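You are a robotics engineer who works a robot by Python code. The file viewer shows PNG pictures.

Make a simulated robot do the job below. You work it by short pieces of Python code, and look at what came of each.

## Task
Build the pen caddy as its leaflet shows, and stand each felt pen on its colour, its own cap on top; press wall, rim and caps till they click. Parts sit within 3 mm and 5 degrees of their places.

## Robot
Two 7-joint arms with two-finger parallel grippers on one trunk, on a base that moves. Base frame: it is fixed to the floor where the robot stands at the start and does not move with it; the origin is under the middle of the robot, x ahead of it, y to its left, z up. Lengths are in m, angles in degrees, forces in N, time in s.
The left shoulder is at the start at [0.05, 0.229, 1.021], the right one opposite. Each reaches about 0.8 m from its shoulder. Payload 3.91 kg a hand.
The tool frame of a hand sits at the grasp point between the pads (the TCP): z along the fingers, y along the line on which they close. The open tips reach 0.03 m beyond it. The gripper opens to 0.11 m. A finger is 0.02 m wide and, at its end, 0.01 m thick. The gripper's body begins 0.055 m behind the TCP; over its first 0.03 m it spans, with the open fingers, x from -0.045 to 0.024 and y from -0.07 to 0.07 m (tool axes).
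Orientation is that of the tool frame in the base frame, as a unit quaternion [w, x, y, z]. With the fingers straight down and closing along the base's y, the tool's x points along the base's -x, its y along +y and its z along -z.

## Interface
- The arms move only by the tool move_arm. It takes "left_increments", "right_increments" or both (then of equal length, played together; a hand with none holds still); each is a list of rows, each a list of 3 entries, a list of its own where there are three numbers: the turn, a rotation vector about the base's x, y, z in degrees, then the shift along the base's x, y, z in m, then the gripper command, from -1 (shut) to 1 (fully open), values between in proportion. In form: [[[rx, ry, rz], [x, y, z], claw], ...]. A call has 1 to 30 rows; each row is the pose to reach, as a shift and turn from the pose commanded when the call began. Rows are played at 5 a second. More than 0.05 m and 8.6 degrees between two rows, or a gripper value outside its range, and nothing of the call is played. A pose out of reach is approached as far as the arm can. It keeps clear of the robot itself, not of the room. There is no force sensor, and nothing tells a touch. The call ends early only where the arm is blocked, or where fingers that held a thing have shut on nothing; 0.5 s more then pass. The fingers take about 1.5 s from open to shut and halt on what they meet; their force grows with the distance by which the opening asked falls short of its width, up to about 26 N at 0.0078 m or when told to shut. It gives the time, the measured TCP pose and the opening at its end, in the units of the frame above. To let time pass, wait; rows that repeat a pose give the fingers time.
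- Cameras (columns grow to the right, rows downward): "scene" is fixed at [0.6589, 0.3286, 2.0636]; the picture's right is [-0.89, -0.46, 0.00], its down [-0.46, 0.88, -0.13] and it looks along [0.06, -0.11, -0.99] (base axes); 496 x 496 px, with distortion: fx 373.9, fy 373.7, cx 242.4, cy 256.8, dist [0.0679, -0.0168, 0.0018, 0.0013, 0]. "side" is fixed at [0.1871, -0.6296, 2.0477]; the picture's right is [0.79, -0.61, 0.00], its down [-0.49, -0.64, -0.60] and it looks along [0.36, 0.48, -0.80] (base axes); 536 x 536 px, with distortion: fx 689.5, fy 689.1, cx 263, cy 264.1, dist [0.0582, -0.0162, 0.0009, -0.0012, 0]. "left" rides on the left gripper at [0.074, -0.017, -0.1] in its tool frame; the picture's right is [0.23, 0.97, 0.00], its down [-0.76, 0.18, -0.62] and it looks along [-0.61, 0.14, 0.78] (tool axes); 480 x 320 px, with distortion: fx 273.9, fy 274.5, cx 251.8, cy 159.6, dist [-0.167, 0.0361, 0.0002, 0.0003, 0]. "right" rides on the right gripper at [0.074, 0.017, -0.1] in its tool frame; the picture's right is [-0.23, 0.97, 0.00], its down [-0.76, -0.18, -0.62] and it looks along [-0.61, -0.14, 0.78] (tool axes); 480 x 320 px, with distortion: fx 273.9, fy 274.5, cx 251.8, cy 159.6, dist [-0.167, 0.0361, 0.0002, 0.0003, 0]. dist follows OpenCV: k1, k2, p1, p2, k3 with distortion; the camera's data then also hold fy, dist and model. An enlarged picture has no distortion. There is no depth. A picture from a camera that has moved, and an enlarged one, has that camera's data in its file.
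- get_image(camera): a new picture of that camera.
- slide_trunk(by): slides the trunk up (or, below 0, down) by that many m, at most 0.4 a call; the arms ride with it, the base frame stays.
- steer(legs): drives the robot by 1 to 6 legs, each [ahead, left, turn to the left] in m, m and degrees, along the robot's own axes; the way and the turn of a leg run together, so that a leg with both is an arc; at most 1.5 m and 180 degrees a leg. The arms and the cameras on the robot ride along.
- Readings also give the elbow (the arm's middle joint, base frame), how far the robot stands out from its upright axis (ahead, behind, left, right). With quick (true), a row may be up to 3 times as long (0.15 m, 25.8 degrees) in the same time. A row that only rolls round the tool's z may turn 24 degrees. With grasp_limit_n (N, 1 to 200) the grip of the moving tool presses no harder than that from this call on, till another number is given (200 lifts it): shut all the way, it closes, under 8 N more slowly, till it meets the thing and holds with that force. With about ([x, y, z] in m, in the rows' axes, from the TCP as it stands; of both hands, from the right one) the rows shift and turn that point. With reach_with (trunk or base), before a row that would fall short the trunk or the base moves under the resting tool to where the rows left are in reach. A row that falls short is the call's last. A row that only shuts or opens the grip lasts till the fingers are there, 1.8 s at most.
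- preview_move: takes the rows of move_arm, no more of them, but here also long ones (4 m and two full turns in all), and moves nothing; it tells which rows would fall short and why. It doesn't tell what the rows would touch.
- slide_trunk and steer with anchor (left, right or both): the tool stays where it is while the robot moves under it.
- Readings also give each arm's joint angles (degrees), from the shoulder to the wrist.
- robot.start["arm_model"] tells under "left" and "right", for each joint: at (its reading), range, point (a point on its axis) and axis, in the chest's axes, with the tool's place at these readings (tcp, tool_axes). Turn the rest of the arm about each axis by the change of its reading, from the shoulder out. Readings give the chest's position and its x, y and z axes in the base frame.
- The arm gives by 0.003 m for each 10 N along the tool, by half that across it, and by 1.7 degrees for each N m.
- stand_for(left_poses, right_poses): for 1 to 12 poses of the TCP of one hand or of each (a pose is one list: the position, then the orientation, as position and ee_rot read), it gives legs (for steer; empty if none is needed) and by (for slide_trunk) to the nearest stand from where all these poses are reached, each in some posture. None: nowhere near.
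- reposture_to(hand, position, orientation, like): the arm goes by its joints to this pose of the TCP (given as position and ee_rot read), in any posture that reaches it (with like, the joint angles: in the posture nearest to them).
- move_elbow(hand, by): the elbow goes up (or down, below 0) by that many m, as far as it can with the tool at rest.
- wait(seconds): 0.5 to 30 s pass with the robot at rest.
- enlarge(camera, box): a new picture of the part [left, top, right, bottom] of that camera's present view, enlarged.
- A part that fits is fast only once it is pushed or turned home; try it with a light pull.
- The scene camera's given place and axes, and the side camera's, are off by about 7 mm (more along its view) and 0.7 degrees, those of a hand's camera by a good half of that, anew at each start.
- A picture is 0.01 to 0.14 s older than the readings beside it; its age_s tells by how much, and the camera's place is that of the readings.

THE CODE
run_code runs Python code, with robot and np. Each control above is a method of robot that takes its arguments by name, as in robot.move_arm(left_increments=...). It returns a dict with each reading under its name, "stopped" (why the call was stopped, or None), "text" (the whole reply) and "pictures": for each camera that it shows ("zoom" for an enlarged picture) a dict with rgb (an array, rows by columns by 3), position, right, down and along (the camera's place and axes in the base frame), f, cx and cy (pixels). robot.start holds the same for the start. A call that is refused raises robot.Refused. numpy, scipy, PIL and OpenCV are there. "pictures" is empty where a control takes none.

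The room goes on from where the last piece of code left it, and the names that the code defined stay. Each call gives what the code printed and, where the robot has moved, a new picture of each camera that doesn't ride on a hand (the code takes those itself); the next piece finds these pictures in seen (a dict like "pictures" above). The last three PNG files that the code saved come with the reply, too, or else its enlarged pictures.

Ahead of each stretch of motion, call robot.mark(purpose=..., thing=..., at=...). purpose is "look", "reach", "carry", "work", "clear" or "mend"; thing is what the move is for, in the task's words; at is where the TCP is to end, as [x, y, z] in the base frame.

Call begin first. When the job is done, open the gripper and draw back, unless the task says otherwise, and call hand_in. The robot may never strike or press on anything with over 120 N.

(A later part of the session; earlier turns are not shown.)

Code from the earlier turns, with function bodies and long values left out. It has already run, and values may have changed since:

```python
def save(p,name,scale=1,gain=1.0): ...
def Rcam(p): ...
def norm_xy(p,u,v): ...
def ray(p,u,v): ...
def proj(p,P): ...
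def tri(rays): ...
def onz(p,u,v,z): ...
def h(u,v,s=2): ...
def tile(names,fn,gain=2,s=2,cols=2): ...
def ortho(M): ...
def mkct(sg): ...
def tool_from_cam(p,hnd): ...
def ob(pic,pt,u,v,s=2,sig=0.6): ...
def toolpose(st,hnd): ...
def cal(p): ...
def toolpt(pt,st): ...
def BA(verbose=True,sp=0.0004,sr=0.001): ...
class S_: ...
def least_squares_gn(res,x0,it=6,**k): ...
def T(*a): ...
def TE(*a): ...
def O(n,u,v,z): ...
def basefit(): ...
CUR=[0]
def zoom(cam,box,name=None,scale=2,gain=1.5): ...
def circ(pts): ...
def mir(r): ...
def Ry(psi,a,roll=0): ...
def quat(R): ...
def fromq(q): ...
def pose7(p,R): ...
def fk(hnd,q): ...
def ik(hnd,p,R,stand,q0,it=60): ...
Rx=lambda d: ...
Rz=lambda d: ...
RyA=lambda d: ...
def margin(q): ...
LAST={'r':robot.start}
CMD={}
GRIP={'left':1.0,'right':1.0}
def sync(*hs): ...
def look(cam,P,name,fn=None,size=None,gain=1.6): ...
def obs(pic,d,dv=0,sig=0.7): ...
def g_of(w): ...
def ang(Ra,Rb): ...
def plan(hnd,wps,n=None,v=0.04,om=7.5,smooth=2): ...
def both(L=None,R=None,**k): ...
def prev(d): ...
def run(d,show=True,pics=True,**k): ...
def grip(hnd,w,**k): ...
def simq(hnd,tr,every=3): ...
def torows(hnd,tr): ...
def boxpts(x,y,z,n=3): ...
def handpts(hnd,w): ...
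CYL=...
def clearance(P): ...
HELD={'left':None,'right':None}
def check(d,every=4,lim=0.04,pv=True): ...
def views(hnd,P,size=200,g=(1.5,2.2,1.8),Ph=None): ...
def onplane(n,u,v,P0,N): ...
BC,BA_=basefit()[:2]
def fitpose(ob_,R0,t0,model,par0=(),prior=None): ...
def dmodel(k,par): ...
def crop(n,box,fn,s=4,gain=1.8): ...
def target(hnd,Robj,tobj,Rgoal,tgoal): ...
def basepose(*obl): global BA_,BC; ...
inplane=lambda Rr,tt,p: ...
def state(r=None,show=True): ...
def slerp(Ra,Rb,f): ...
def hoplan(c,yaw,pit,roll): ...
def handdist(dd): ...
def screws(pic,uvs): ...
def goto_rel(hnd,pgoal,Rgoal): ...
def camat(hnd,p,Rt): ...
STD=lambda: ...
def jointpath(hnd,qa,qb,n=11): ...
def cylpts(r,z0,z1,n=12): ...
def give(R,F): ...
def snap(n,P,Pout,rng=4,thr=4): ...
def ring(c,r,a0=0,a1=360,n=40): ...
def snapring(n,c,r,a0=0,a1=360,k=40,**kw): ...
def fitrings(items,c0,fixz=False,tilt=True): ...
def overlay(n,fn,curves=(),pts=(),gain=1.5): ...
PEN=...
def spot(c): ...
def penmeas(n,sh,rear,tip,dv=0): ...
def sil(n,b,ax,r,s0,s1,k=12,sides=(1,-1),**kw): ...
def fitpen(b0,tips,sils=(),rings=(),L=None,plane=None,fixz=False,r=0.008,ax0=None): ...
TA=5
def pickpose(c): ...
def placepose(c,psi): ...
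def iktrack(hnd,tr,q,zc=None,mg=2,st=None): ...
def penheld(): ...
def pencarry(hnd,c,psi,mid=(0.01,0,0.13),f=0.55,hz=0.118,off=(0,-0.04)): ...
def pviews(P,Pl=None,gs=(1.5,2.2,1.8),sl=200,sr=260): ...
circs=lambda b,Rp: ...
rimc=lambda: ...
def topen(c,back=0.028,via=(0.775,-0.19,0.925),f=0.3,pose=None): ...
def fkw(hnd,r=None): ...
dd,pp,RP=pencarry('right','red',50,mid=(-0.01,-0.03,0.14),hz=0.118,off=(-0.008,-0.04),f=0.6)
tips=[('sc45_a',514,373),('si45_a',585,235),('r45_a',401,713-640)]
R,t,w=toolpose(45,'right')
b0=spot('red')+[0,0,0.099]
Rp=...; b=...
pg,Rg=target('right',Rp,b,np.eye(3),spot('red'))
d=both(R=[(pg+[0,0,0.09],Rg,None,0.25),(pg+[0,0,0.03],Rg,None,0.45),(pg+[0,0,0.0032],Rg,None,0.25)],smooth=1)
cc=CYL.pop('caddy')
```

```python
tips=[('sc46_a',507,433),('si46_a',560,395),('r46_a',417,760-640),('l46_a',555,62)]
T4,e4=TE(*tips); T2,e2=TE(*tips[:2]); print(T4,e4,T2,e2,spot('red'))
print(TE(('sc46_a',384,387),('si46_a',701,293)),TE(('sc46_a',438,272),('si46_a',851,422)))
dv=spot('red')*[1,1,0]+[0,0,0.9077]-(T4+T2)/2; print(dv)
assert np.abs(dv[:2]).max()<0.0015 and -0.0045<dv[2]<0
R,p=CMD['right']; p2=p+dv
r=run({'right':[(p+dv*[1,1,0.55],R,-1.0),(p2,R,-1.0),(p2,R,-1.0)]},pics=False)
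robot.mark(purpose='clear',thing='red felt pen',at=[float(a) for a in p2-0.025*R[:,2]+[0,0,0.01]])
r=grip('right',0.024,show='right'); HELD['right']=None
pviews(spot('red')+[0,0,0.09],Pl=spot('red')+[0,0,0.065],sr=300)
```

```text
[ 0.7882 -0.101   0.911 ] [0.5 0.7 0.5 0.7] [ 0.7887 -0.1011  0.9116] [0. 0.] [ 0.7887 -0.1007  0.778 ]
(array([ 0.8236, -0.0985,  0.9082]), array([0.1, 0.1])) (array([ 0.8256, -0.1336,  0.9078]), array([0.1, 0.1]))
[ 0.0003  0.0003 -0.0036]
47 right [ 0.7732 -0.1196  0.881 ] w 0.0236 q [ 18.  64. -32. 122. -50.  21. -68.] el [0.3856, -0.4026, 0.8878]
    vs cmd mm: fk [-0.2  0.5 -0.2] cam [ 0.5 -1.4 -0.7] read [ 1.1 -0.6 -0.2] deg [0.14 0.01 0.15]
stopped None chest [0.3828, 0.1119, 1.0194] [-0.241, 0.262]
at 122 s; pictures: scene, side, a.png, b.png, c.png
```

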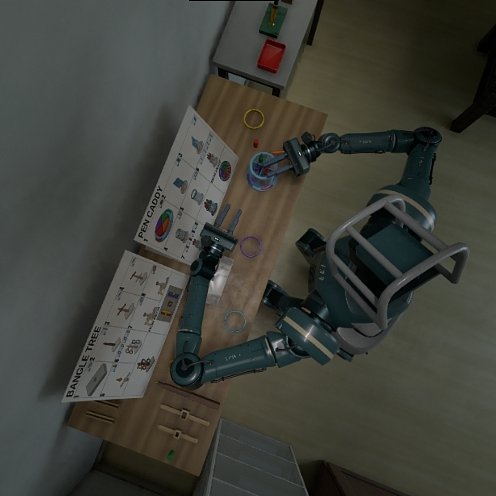

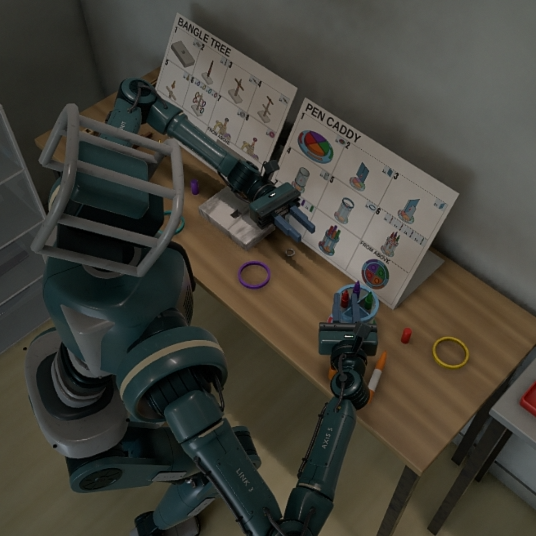

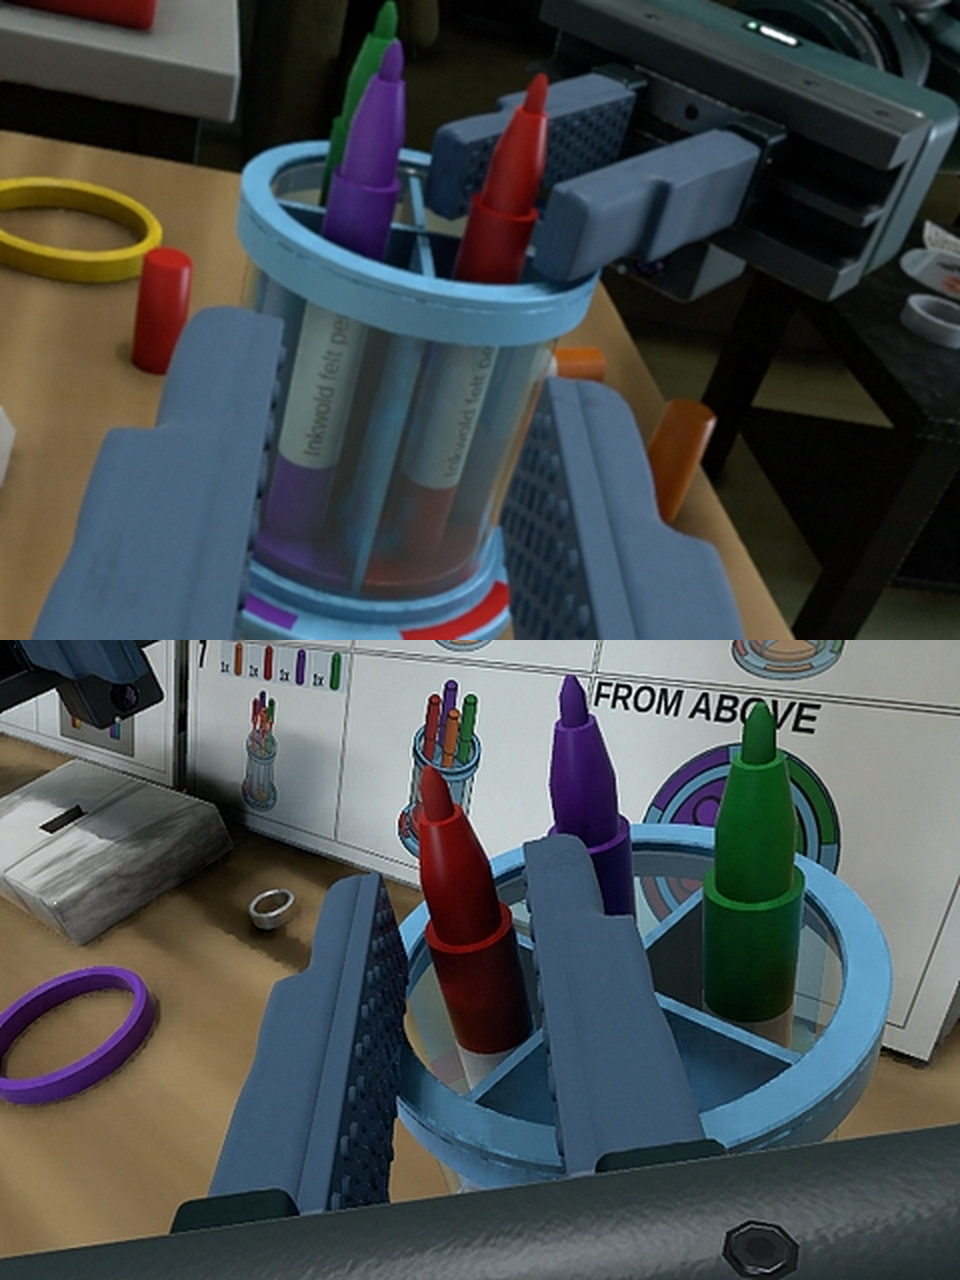

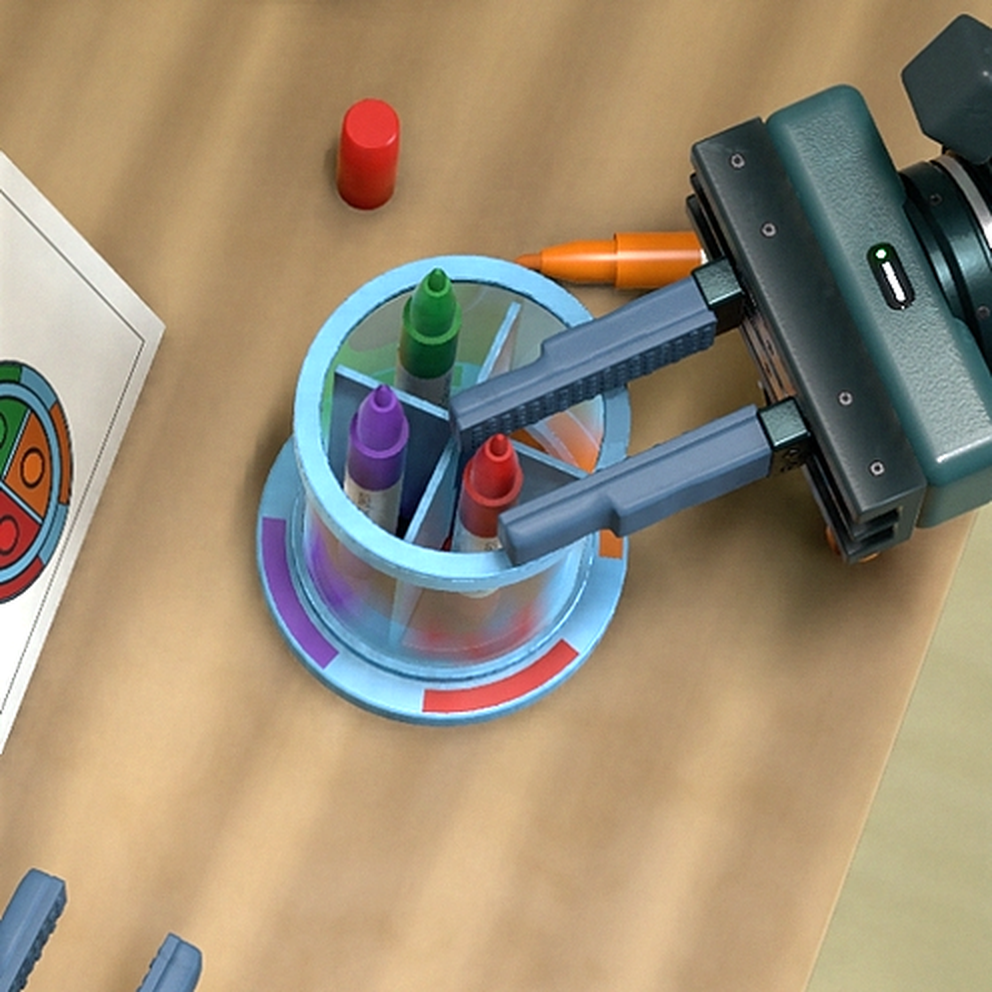

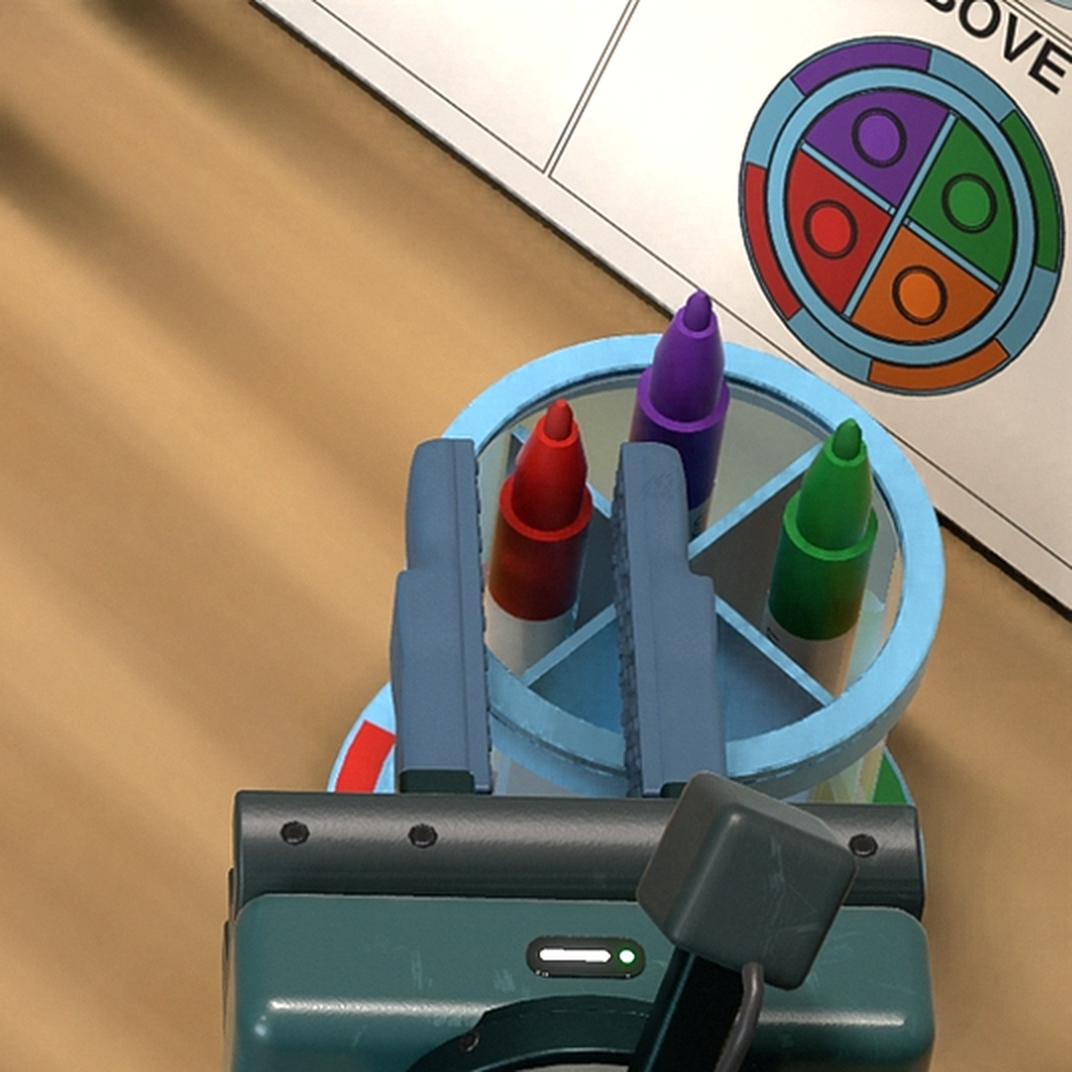

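```python
print(TE(('sc47_a',501,437),('si47_a',563,403)),spot('red'))
R,t,w=toolpose(47,'right')
for nm,a,b in(('fr',(693,145),(918,808)),('fl',(862,513),(238,792)),('screwR',(738,161),(862,845)),('screwL',(878,468),(295,832)),('backR',(760,119),(922,912)),('backL',(921,484),(232,935))):
    P,e=TE(('sc47_a',*a),('si47_a',*b)); print(nm,R.T@(P-t),e)
look('scene',t-0.08*R[:,2],'sc47_b'); look('side',t-0.08*R[:,2],'si47_b'); look('left',t-0.07*R[:,2],'l47_b',size=200)
def boxc(xs,ys,zs):
    c=[np.array([[xs[0],ys[0],z],[xs[1],ys[0],z],[xs[1],ys[1],z],[xs[0],ys[1],z],[xs[0],ys[0],z]]) for z in zs]+[np.array([[x,y,zs[0]],[x,y,zs[1]]]) for x in xs for y in ys]
    return [a@R.T+t for a in c]
cv=boxc((-.024,.024),(-.055,.055),(-.055,-.074))+boxc((-.03,.03),(-.06,.06),(-.074,-.105))
overlay('sc47_b','a.png',cv,gain=2.5); overlay('si47_b','b.png',cv,gain=2); overlay('l47_b','c.png',cv,gain=2.5)
```

```text
(array([ 0.79  , -0.1008,  0.9077]), array([0., 0.])) [ 0.7887 -0.1007  0.778 ]
fr [ 0.0225  0.0556 -0.0559] [0.2 0.2]
fl [ 0.0234 -0.0549 -0.0562] [0.2 0.2]
screwR [ 0.0241  0.046  -0.0647] [0.1 0.1]
screwL [ 0.0244 -0.0458 -0.0647] [0.1 0.1]
backR [ 0.0208  0.0553 -0.0753] [0. 0.]
backL [ 0.0124 -0.0535 -0.0761] [2.1 2.1]
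at 122 s; pictures: a.png, b.png, c.png
```

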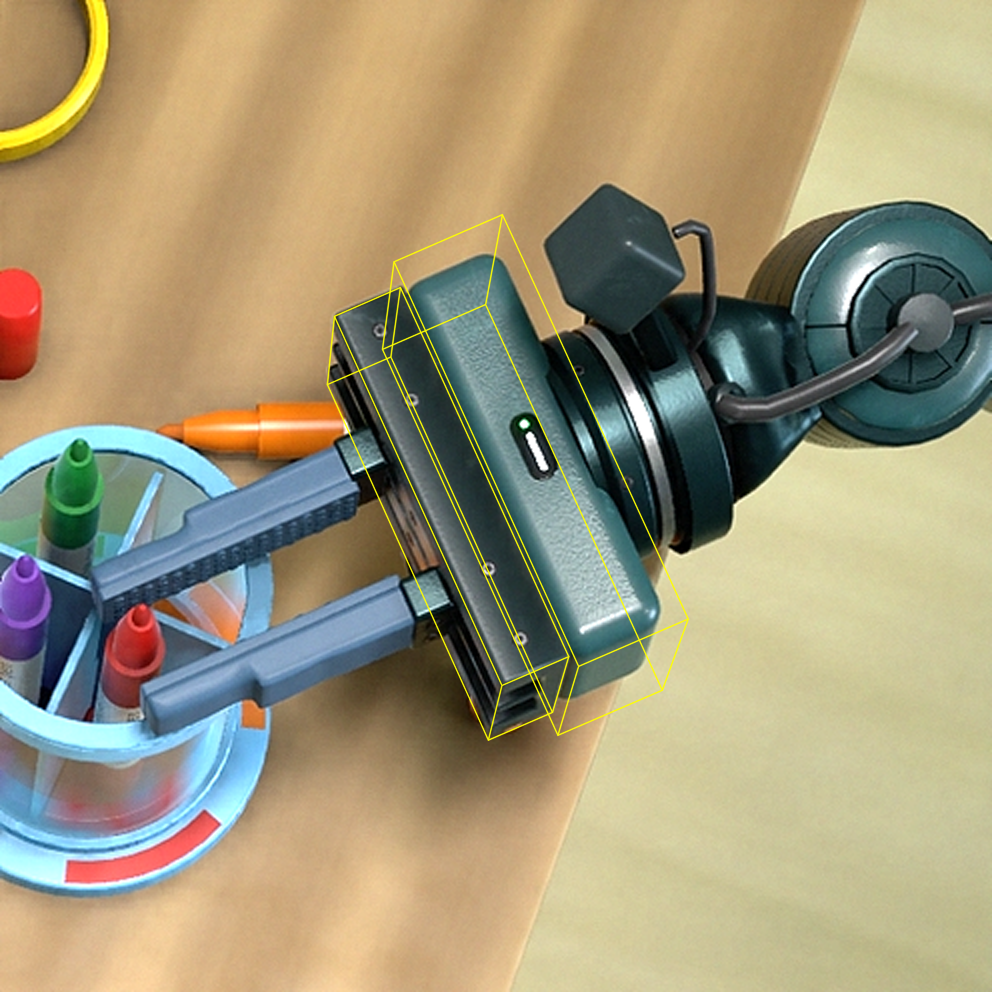

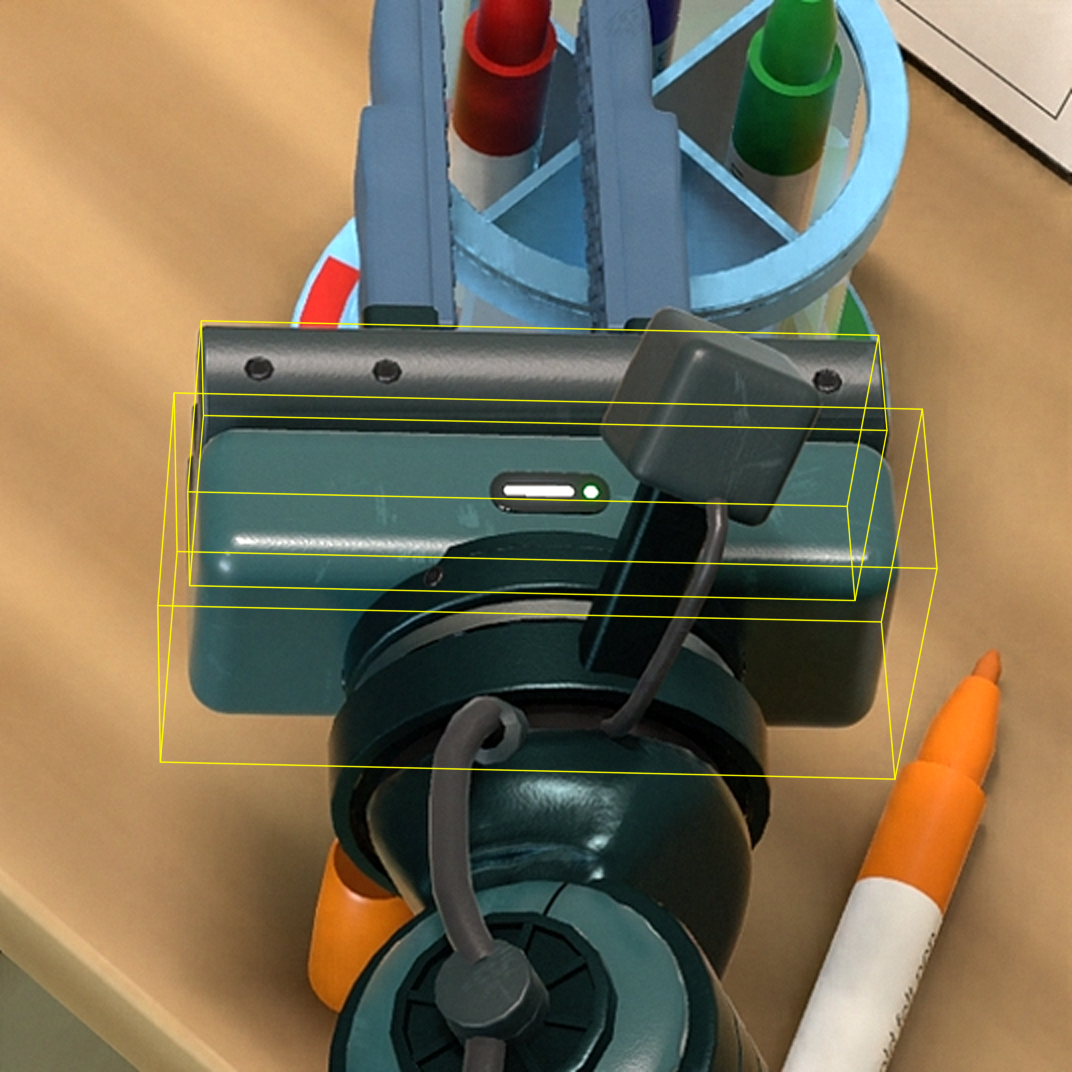

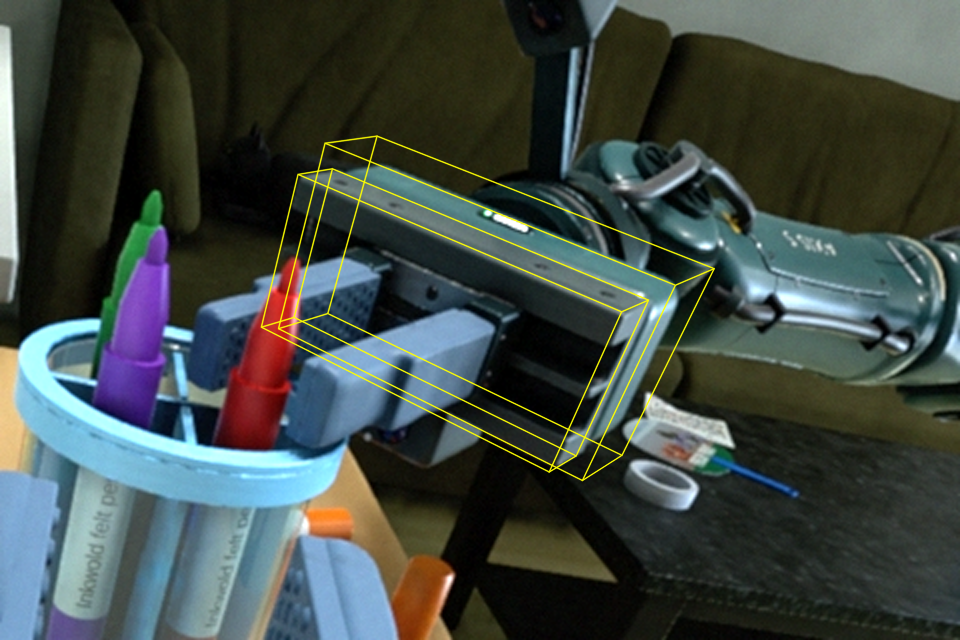

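```python
def handpts(hnd,w):
    sg=1 if hnd=='right' else -1
    P=[boxpts((-.024,.024),(-.056,.056),(-.1,-.055),11),boxpts((-.048,-.024),(-.022,.022),(-.11,-.065),5),boxpts((.055,.098),(sg*.017-.022,sg*.017+.022),(-.135,-.088),5),boxpts((-.04,.04),(-.04,.04),(-.22,-.1),5)]
    for s in(1,-1): P+= [boxpts((-.01,.01),(s*w/2,s*(w/2+.01)),(.0055,.03),6),boxpts((-.012,.012),(s*w/2,s*(w/2+.015)),(-.055,.0055),9)]
    return np.vstack(P)
CYL['rpen']=(0.790,-0.1008,0.008,0.909); CYL['caddy']=(BC[0],BC[1],0.0463,0.866); CYL['base']=(BC[0],BC[1],0.056,0.776)
RK=Ry(18,-TA); pk=np.array([0.8083,-0.2306,0.7685])-0.0232*RK[:,2]+[0,0,0.0008]
R,p=CMD['right']
w=[(p-0.026*R[:,2]+[0,0,0.004],R,None,0.35),(p-0.07*R[:,2]+[0.012,-0.005,0.014],slerp(R,RK,0.15),0.03,0.7),(np.array([0.785,-0.24,0.885]),slerp(R,RK,0.75),0.06),(pk+[0.002,-0.007,0.05],RK,0.06),(pk+[0,-0.001,0.022],RK,0.06,0.45),(pk,RK,0.06,0.2)]
d=both(R=w,smooth=1); check(d,every=3)
print([(i,round(float(clearance(handpts('right',(g+1)*.055)@R_.T+p_)['caddy']),4)) for i,(p_,R_,g) in enumerate(d['right'])])
a,b=PEN['orange']; u=(b-a)/np.linalg.norm(b-a)
for s in(0.09,0.1,0.11): print(RK.T@(a+s*u-pk))
```

```text
right {('hand', 'gpen'): (0.0193, 0), ('hand', 'ppen'): (0.018, 0), ('hand', 'caddy'): (0.0047, 0), ('hand', 'rpen'): (0.0033, 0), ('hand', 'table'): (0.0017, 20), ('hand', 'base'): (0.0146, 20)}
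   0 [ 0.7677 -0.126   0.8833] [ 15.  65. -29. 123. -48.  22. -70.] 0.0 el [ 0.377 -0.405  0.891]
   3 [ 0.7473 -0.1615  0.8952] [ 11.  78. -23. 126. -43.  22. -65.] 0.0 el [ 0.351 -0.425  0.956]
   6 [ 0.7509 -0.1927  0.8972] [ 30.  82. -32. 126. -72.  37. -23.] 0.0 el [ 0.36  -0.431  0.984]
   9 [ 0.7683 -0.2169  0.891 ] [ 48.  69. -37. 119. -89.  70.  -1.] 0.0 el [ 0.423 -0.423  0.952]
   12 [ 0.7866 -0.2379  0.8809] [ 62.  56. -47. 107. -96.  96.   8.] 0.0 el [ 0.497 -0.403  0.949]
   15 [ 0.8093 -0.2364  0.8427] [  69.   43.  -58.   93. -104.  110.   13.] 0.0 el [ 0.562 -0.366  0.946]
   18 [ 0.8102 -0.2305  0.8042] [  66.   42.  -60.   91. -107.  108.   13.] 0.0 el [ 0.564 -0.36   0.932]
   20 [ 0.8102 -0.23    0.7924] [  65.   42.  -61.   91. -107.  107.   13.] 0.0 el [ 0.562 -0.359  0.927]
21 rows; every row is in reach
[(0, 0.0047), (1, 0.0074), (2, 0.0102), (3, 0.0124), (4, 0.0193), (5, 0.0259), (6, 0.0264), (7, 0.0257), (8, 0.0239), (9, 0.023), (10, 0.0249), (11, 0.0289), (12, 0.0321), (13, 0.0316), (14, 0.0287), (15, 0.0267), (16, 0.0174), (17, 0.0079), (18, 0.0069), (19, 0.0066), (20, 0.0063)]
[-0.0136 -0.0136  0.0257]
[-0.0037 -0.0154  0.0249]
[ 0.0061 -0.0172  0.0241]
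at 122 s; pictures: scene, side
```

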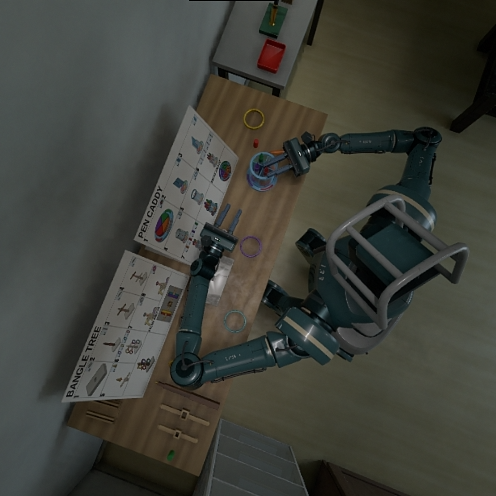

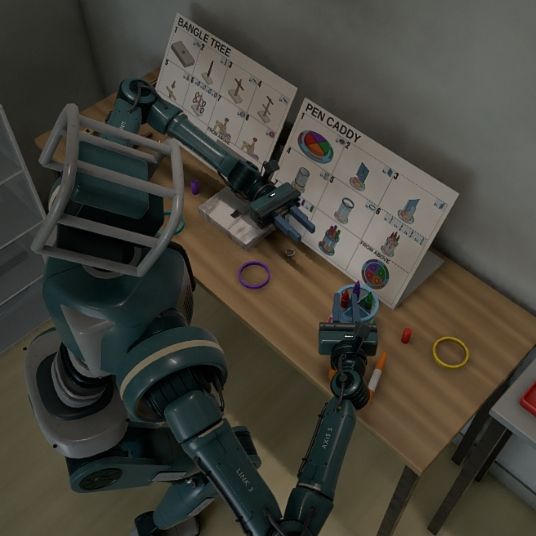

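```python
robot.mark(purpose='reach',thing='orange felt pen',at=[float(a) for a in pk])
r=run(d,show='right'); n=CUR[0]
def gview(size=220):
    n=CUR[0]; R,t,w=toolpose(n,'right')
    look('right',t+R@[-0.011,0,0.0245],f'r{n}_a',size=size); tile([f'r{n}',f'r{n}_a'],'a.png',gain=1.8)
    look('scene',np.array([0.8,-0.16,0.83]),f'sc{n}_a','b.png',gain=2.2)
gview()
```

```text
48 right [ 0.8099 -0.2294  0.7921] w 0.0599 q [  73.   44.  -73.   91. -101.  100.   15.] el [0.5648, -0.3659, 0.9602]
    vs cmd mm: fk [-1.3  0.9 -0.3] cam [ 1.2  0.2 -1. ] read [1.  0.1 0.3] deg [-0.09  0.08 -0.18]
stopped None chest [0.3821, 0.1118, 1.0211] [-0.241, 0.262]
at 127 s; pictures: scene, side, a.png, b.png
```

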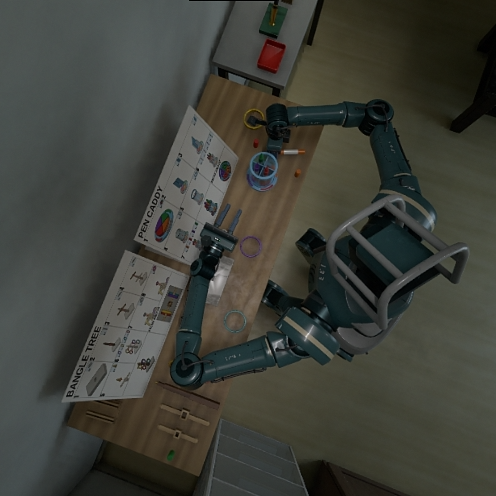

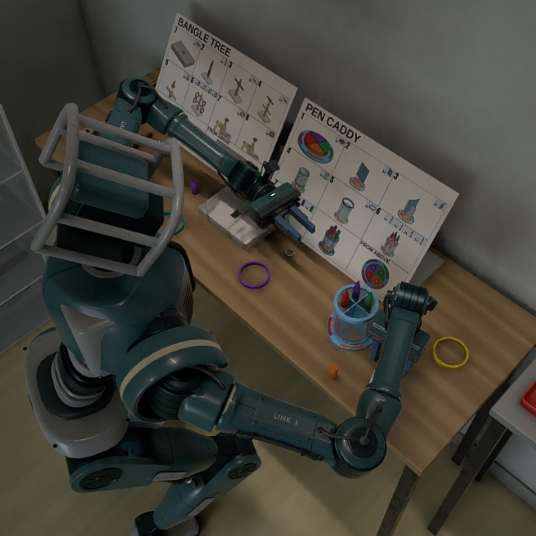

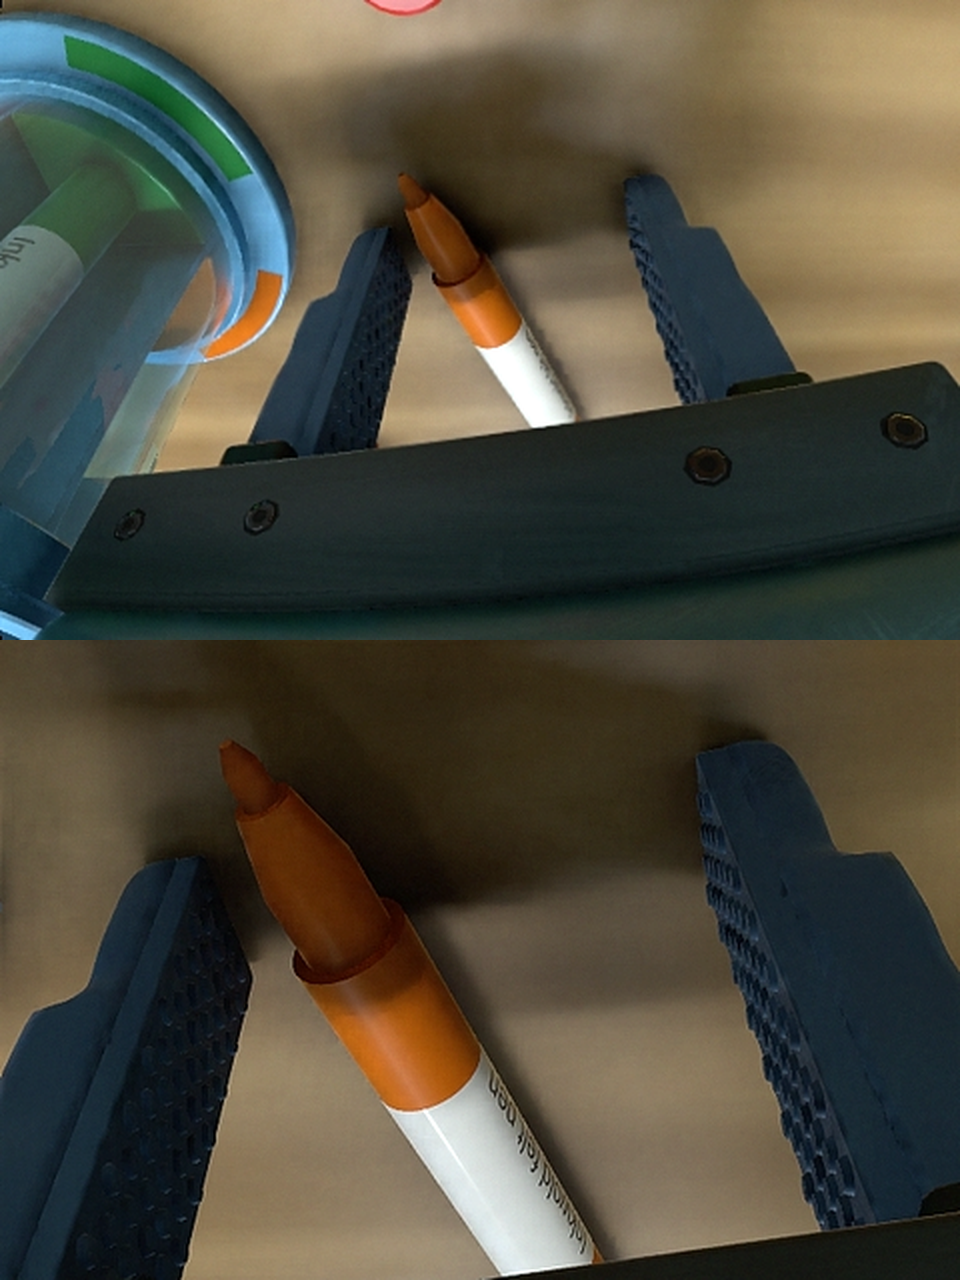

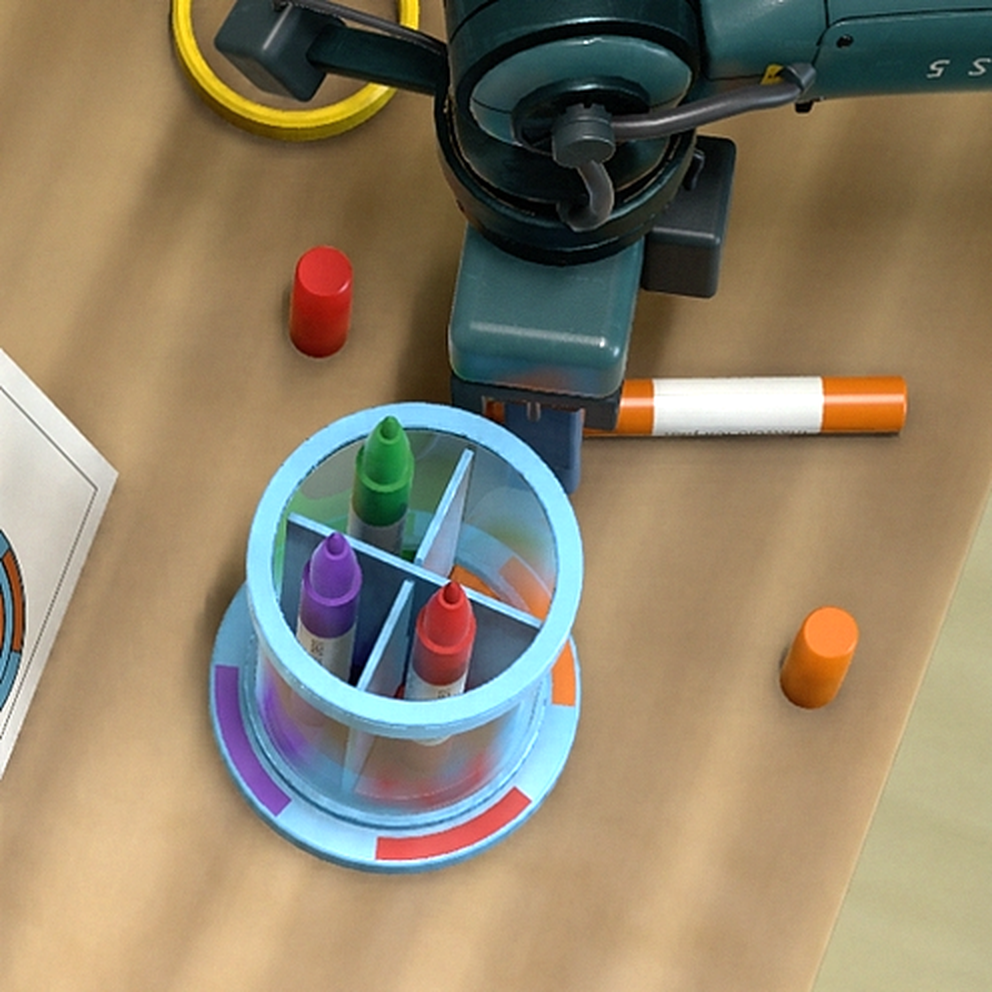

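```python
def fkw(hnd,r=None):
    r=r or LAST['r']; R,t,_,_=fk(hnd,r[hnd+'_joint angles']); Rb=Rz(-12.0); return Rb@R,Rb@t+[0.3823,0.1112,r['chest position'][2]+0.0005]
R,p=CMD['right']
r=run({'right':[(p,R,g_of(w)) for w in(0.048,0.039,0.03,0.021)]},show='right'); gview()
```

```text
49 right [ 0.8108 -0.23    0.7921] w 0.0207 q [  73.   44.  -73.   91. -101.  100.   15.] el [0.5648, -0.3659, 0.9602]
    vs cmd mm: fk [ 0.4 -0.1 -0.3] cam [ 1.1  0.1 -1.1] read [0.9 0.1 0.2] deg [-0.11 -0.01 -0.18]
stopped None chest [0.3821, 0.1119, 1.0211] [-0.241, 0.262]
at 129 s; pictures: scene, side, a.png, b.png
```

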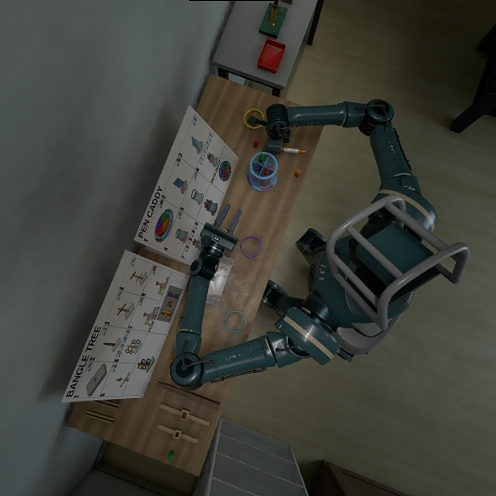

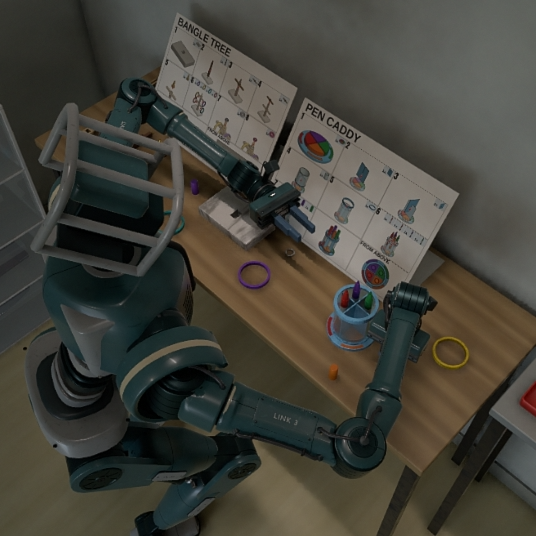

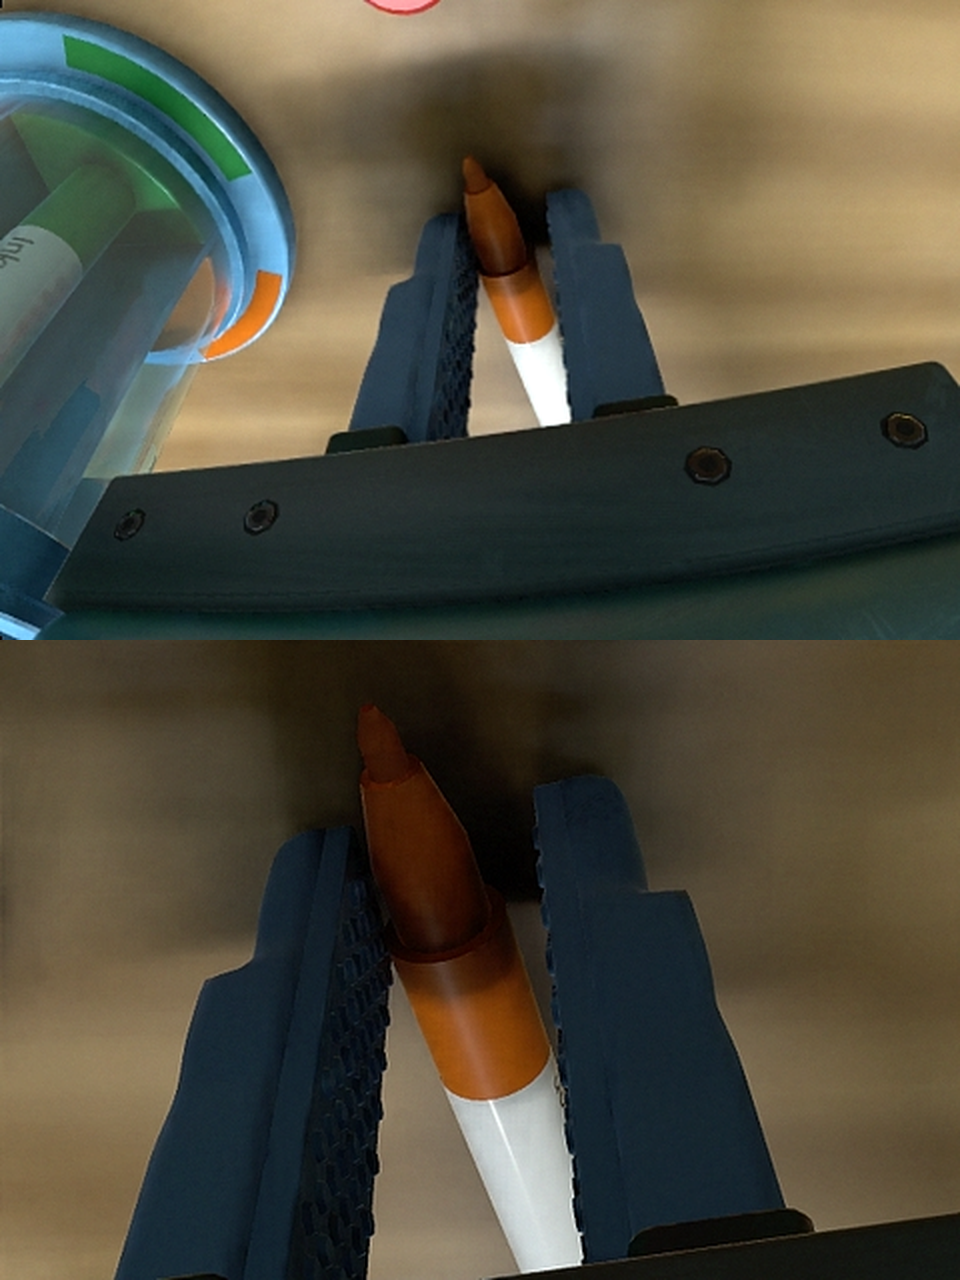

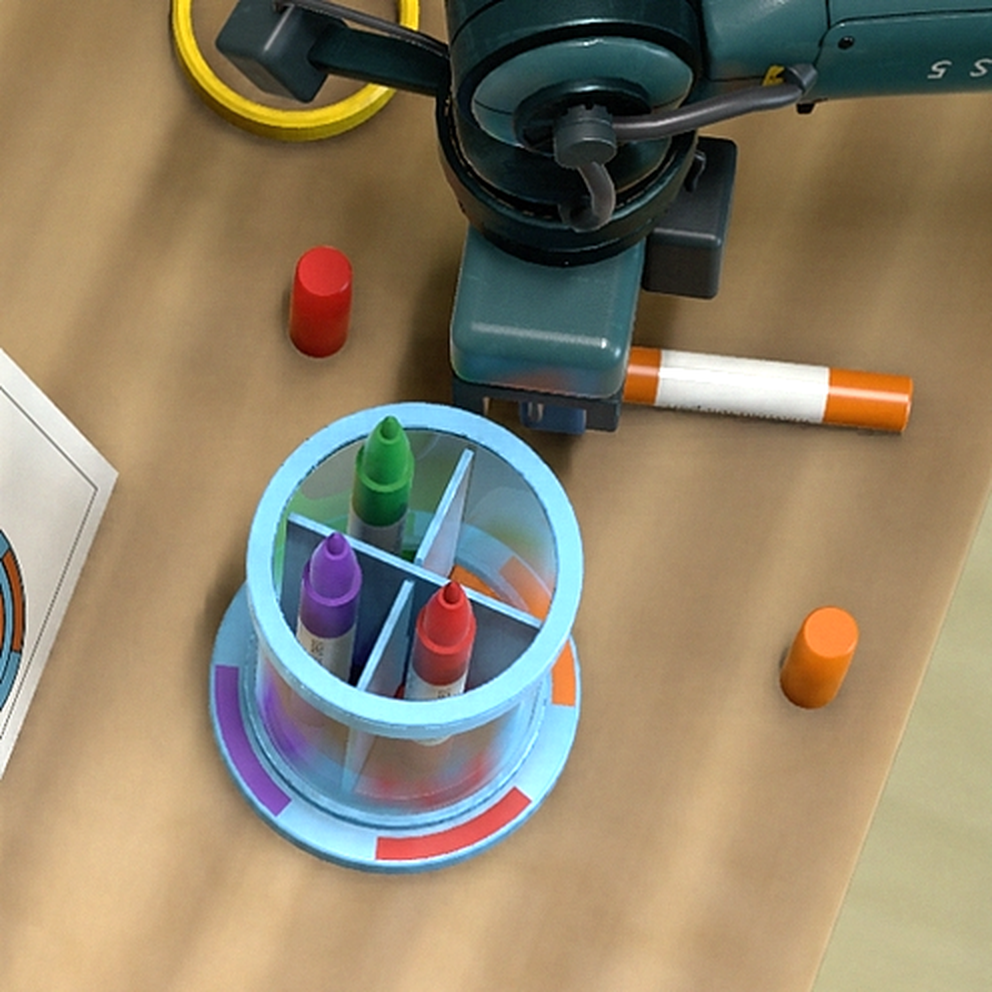

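```python
a,b=penmeas('r49_a',[(384,941),(506,901)],[(441,1082),(551,1054)],(370,706),dv=640)
R,t,w=toolpose(49,'right'); print(R.T@(a-t),R.T@(b-t))
dx=(R.T@(b-t))[0]-0.0291; print(dx)
Rc,p=CMD['right']; u=np.array([np.cos(np.radians(20)),np.sin(np.radians(20)),0])
assert -0.005<dx<0
p2=p+dx*u+np.cross([0,0,1],u)*0.0008; R2=Rz(1.8)@Rc
d={'right':[(p2,R2,GRIP['right']),(p2,R2,GRIP['right']),(p2,R2,-1.0)]}; check(d,pv=False)
r=run(d,show='right'); gview(); HELD['right']=penheld()
```

```text
dia 0.0166 0.0164 shoulder [ 0.8048 -0.2291  0.768 ] label end -0.0271 tip 0.0303 yaw 20.44 20.55
[-0.1034  0.0019  0.0332] [ 0.0268 -0.004   0.0218]
-0.0023390728014599828
right {('hand', 'table'): (0.0017, 2), ('hand', 'gpen'): (0.0251, 0), ('hand', 'caddy'): (0.005, 2), ('hand', 'base'): (0.031, 1)}
   0 [ 0.8078 -0.23    0.7924] [  73.   45.  -73.   92. -101.  100.   13.] 0.0 el [ 0.561 -0.37   0.959]
   2 [ 0.8078 -0.23    0.7924] [  73.   45.  -73.   92. -101.  100.   13.] 0.0 el [ 0.561 -0.37   0.959]
50 right [ 0.8082 -0.2304  0.7924] w 0.0147 q [  73.   45.  -73.   92. -101.  100.   13.] el [0.5602, -0.369, 0.9584]
    vs cmd mm: fk [ 0.5 -0.3 -0. ] cam [ 0.2 -0.2 -0.9] read [ 0.3 -0.4  0.8] deg [-0.13  0.    0.01]
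stopped None chest [0.3821, 0.1119, 1.0211] [-0.241, 0.262]
at 130 s; pictures: scene, side, a.png, b.png
```

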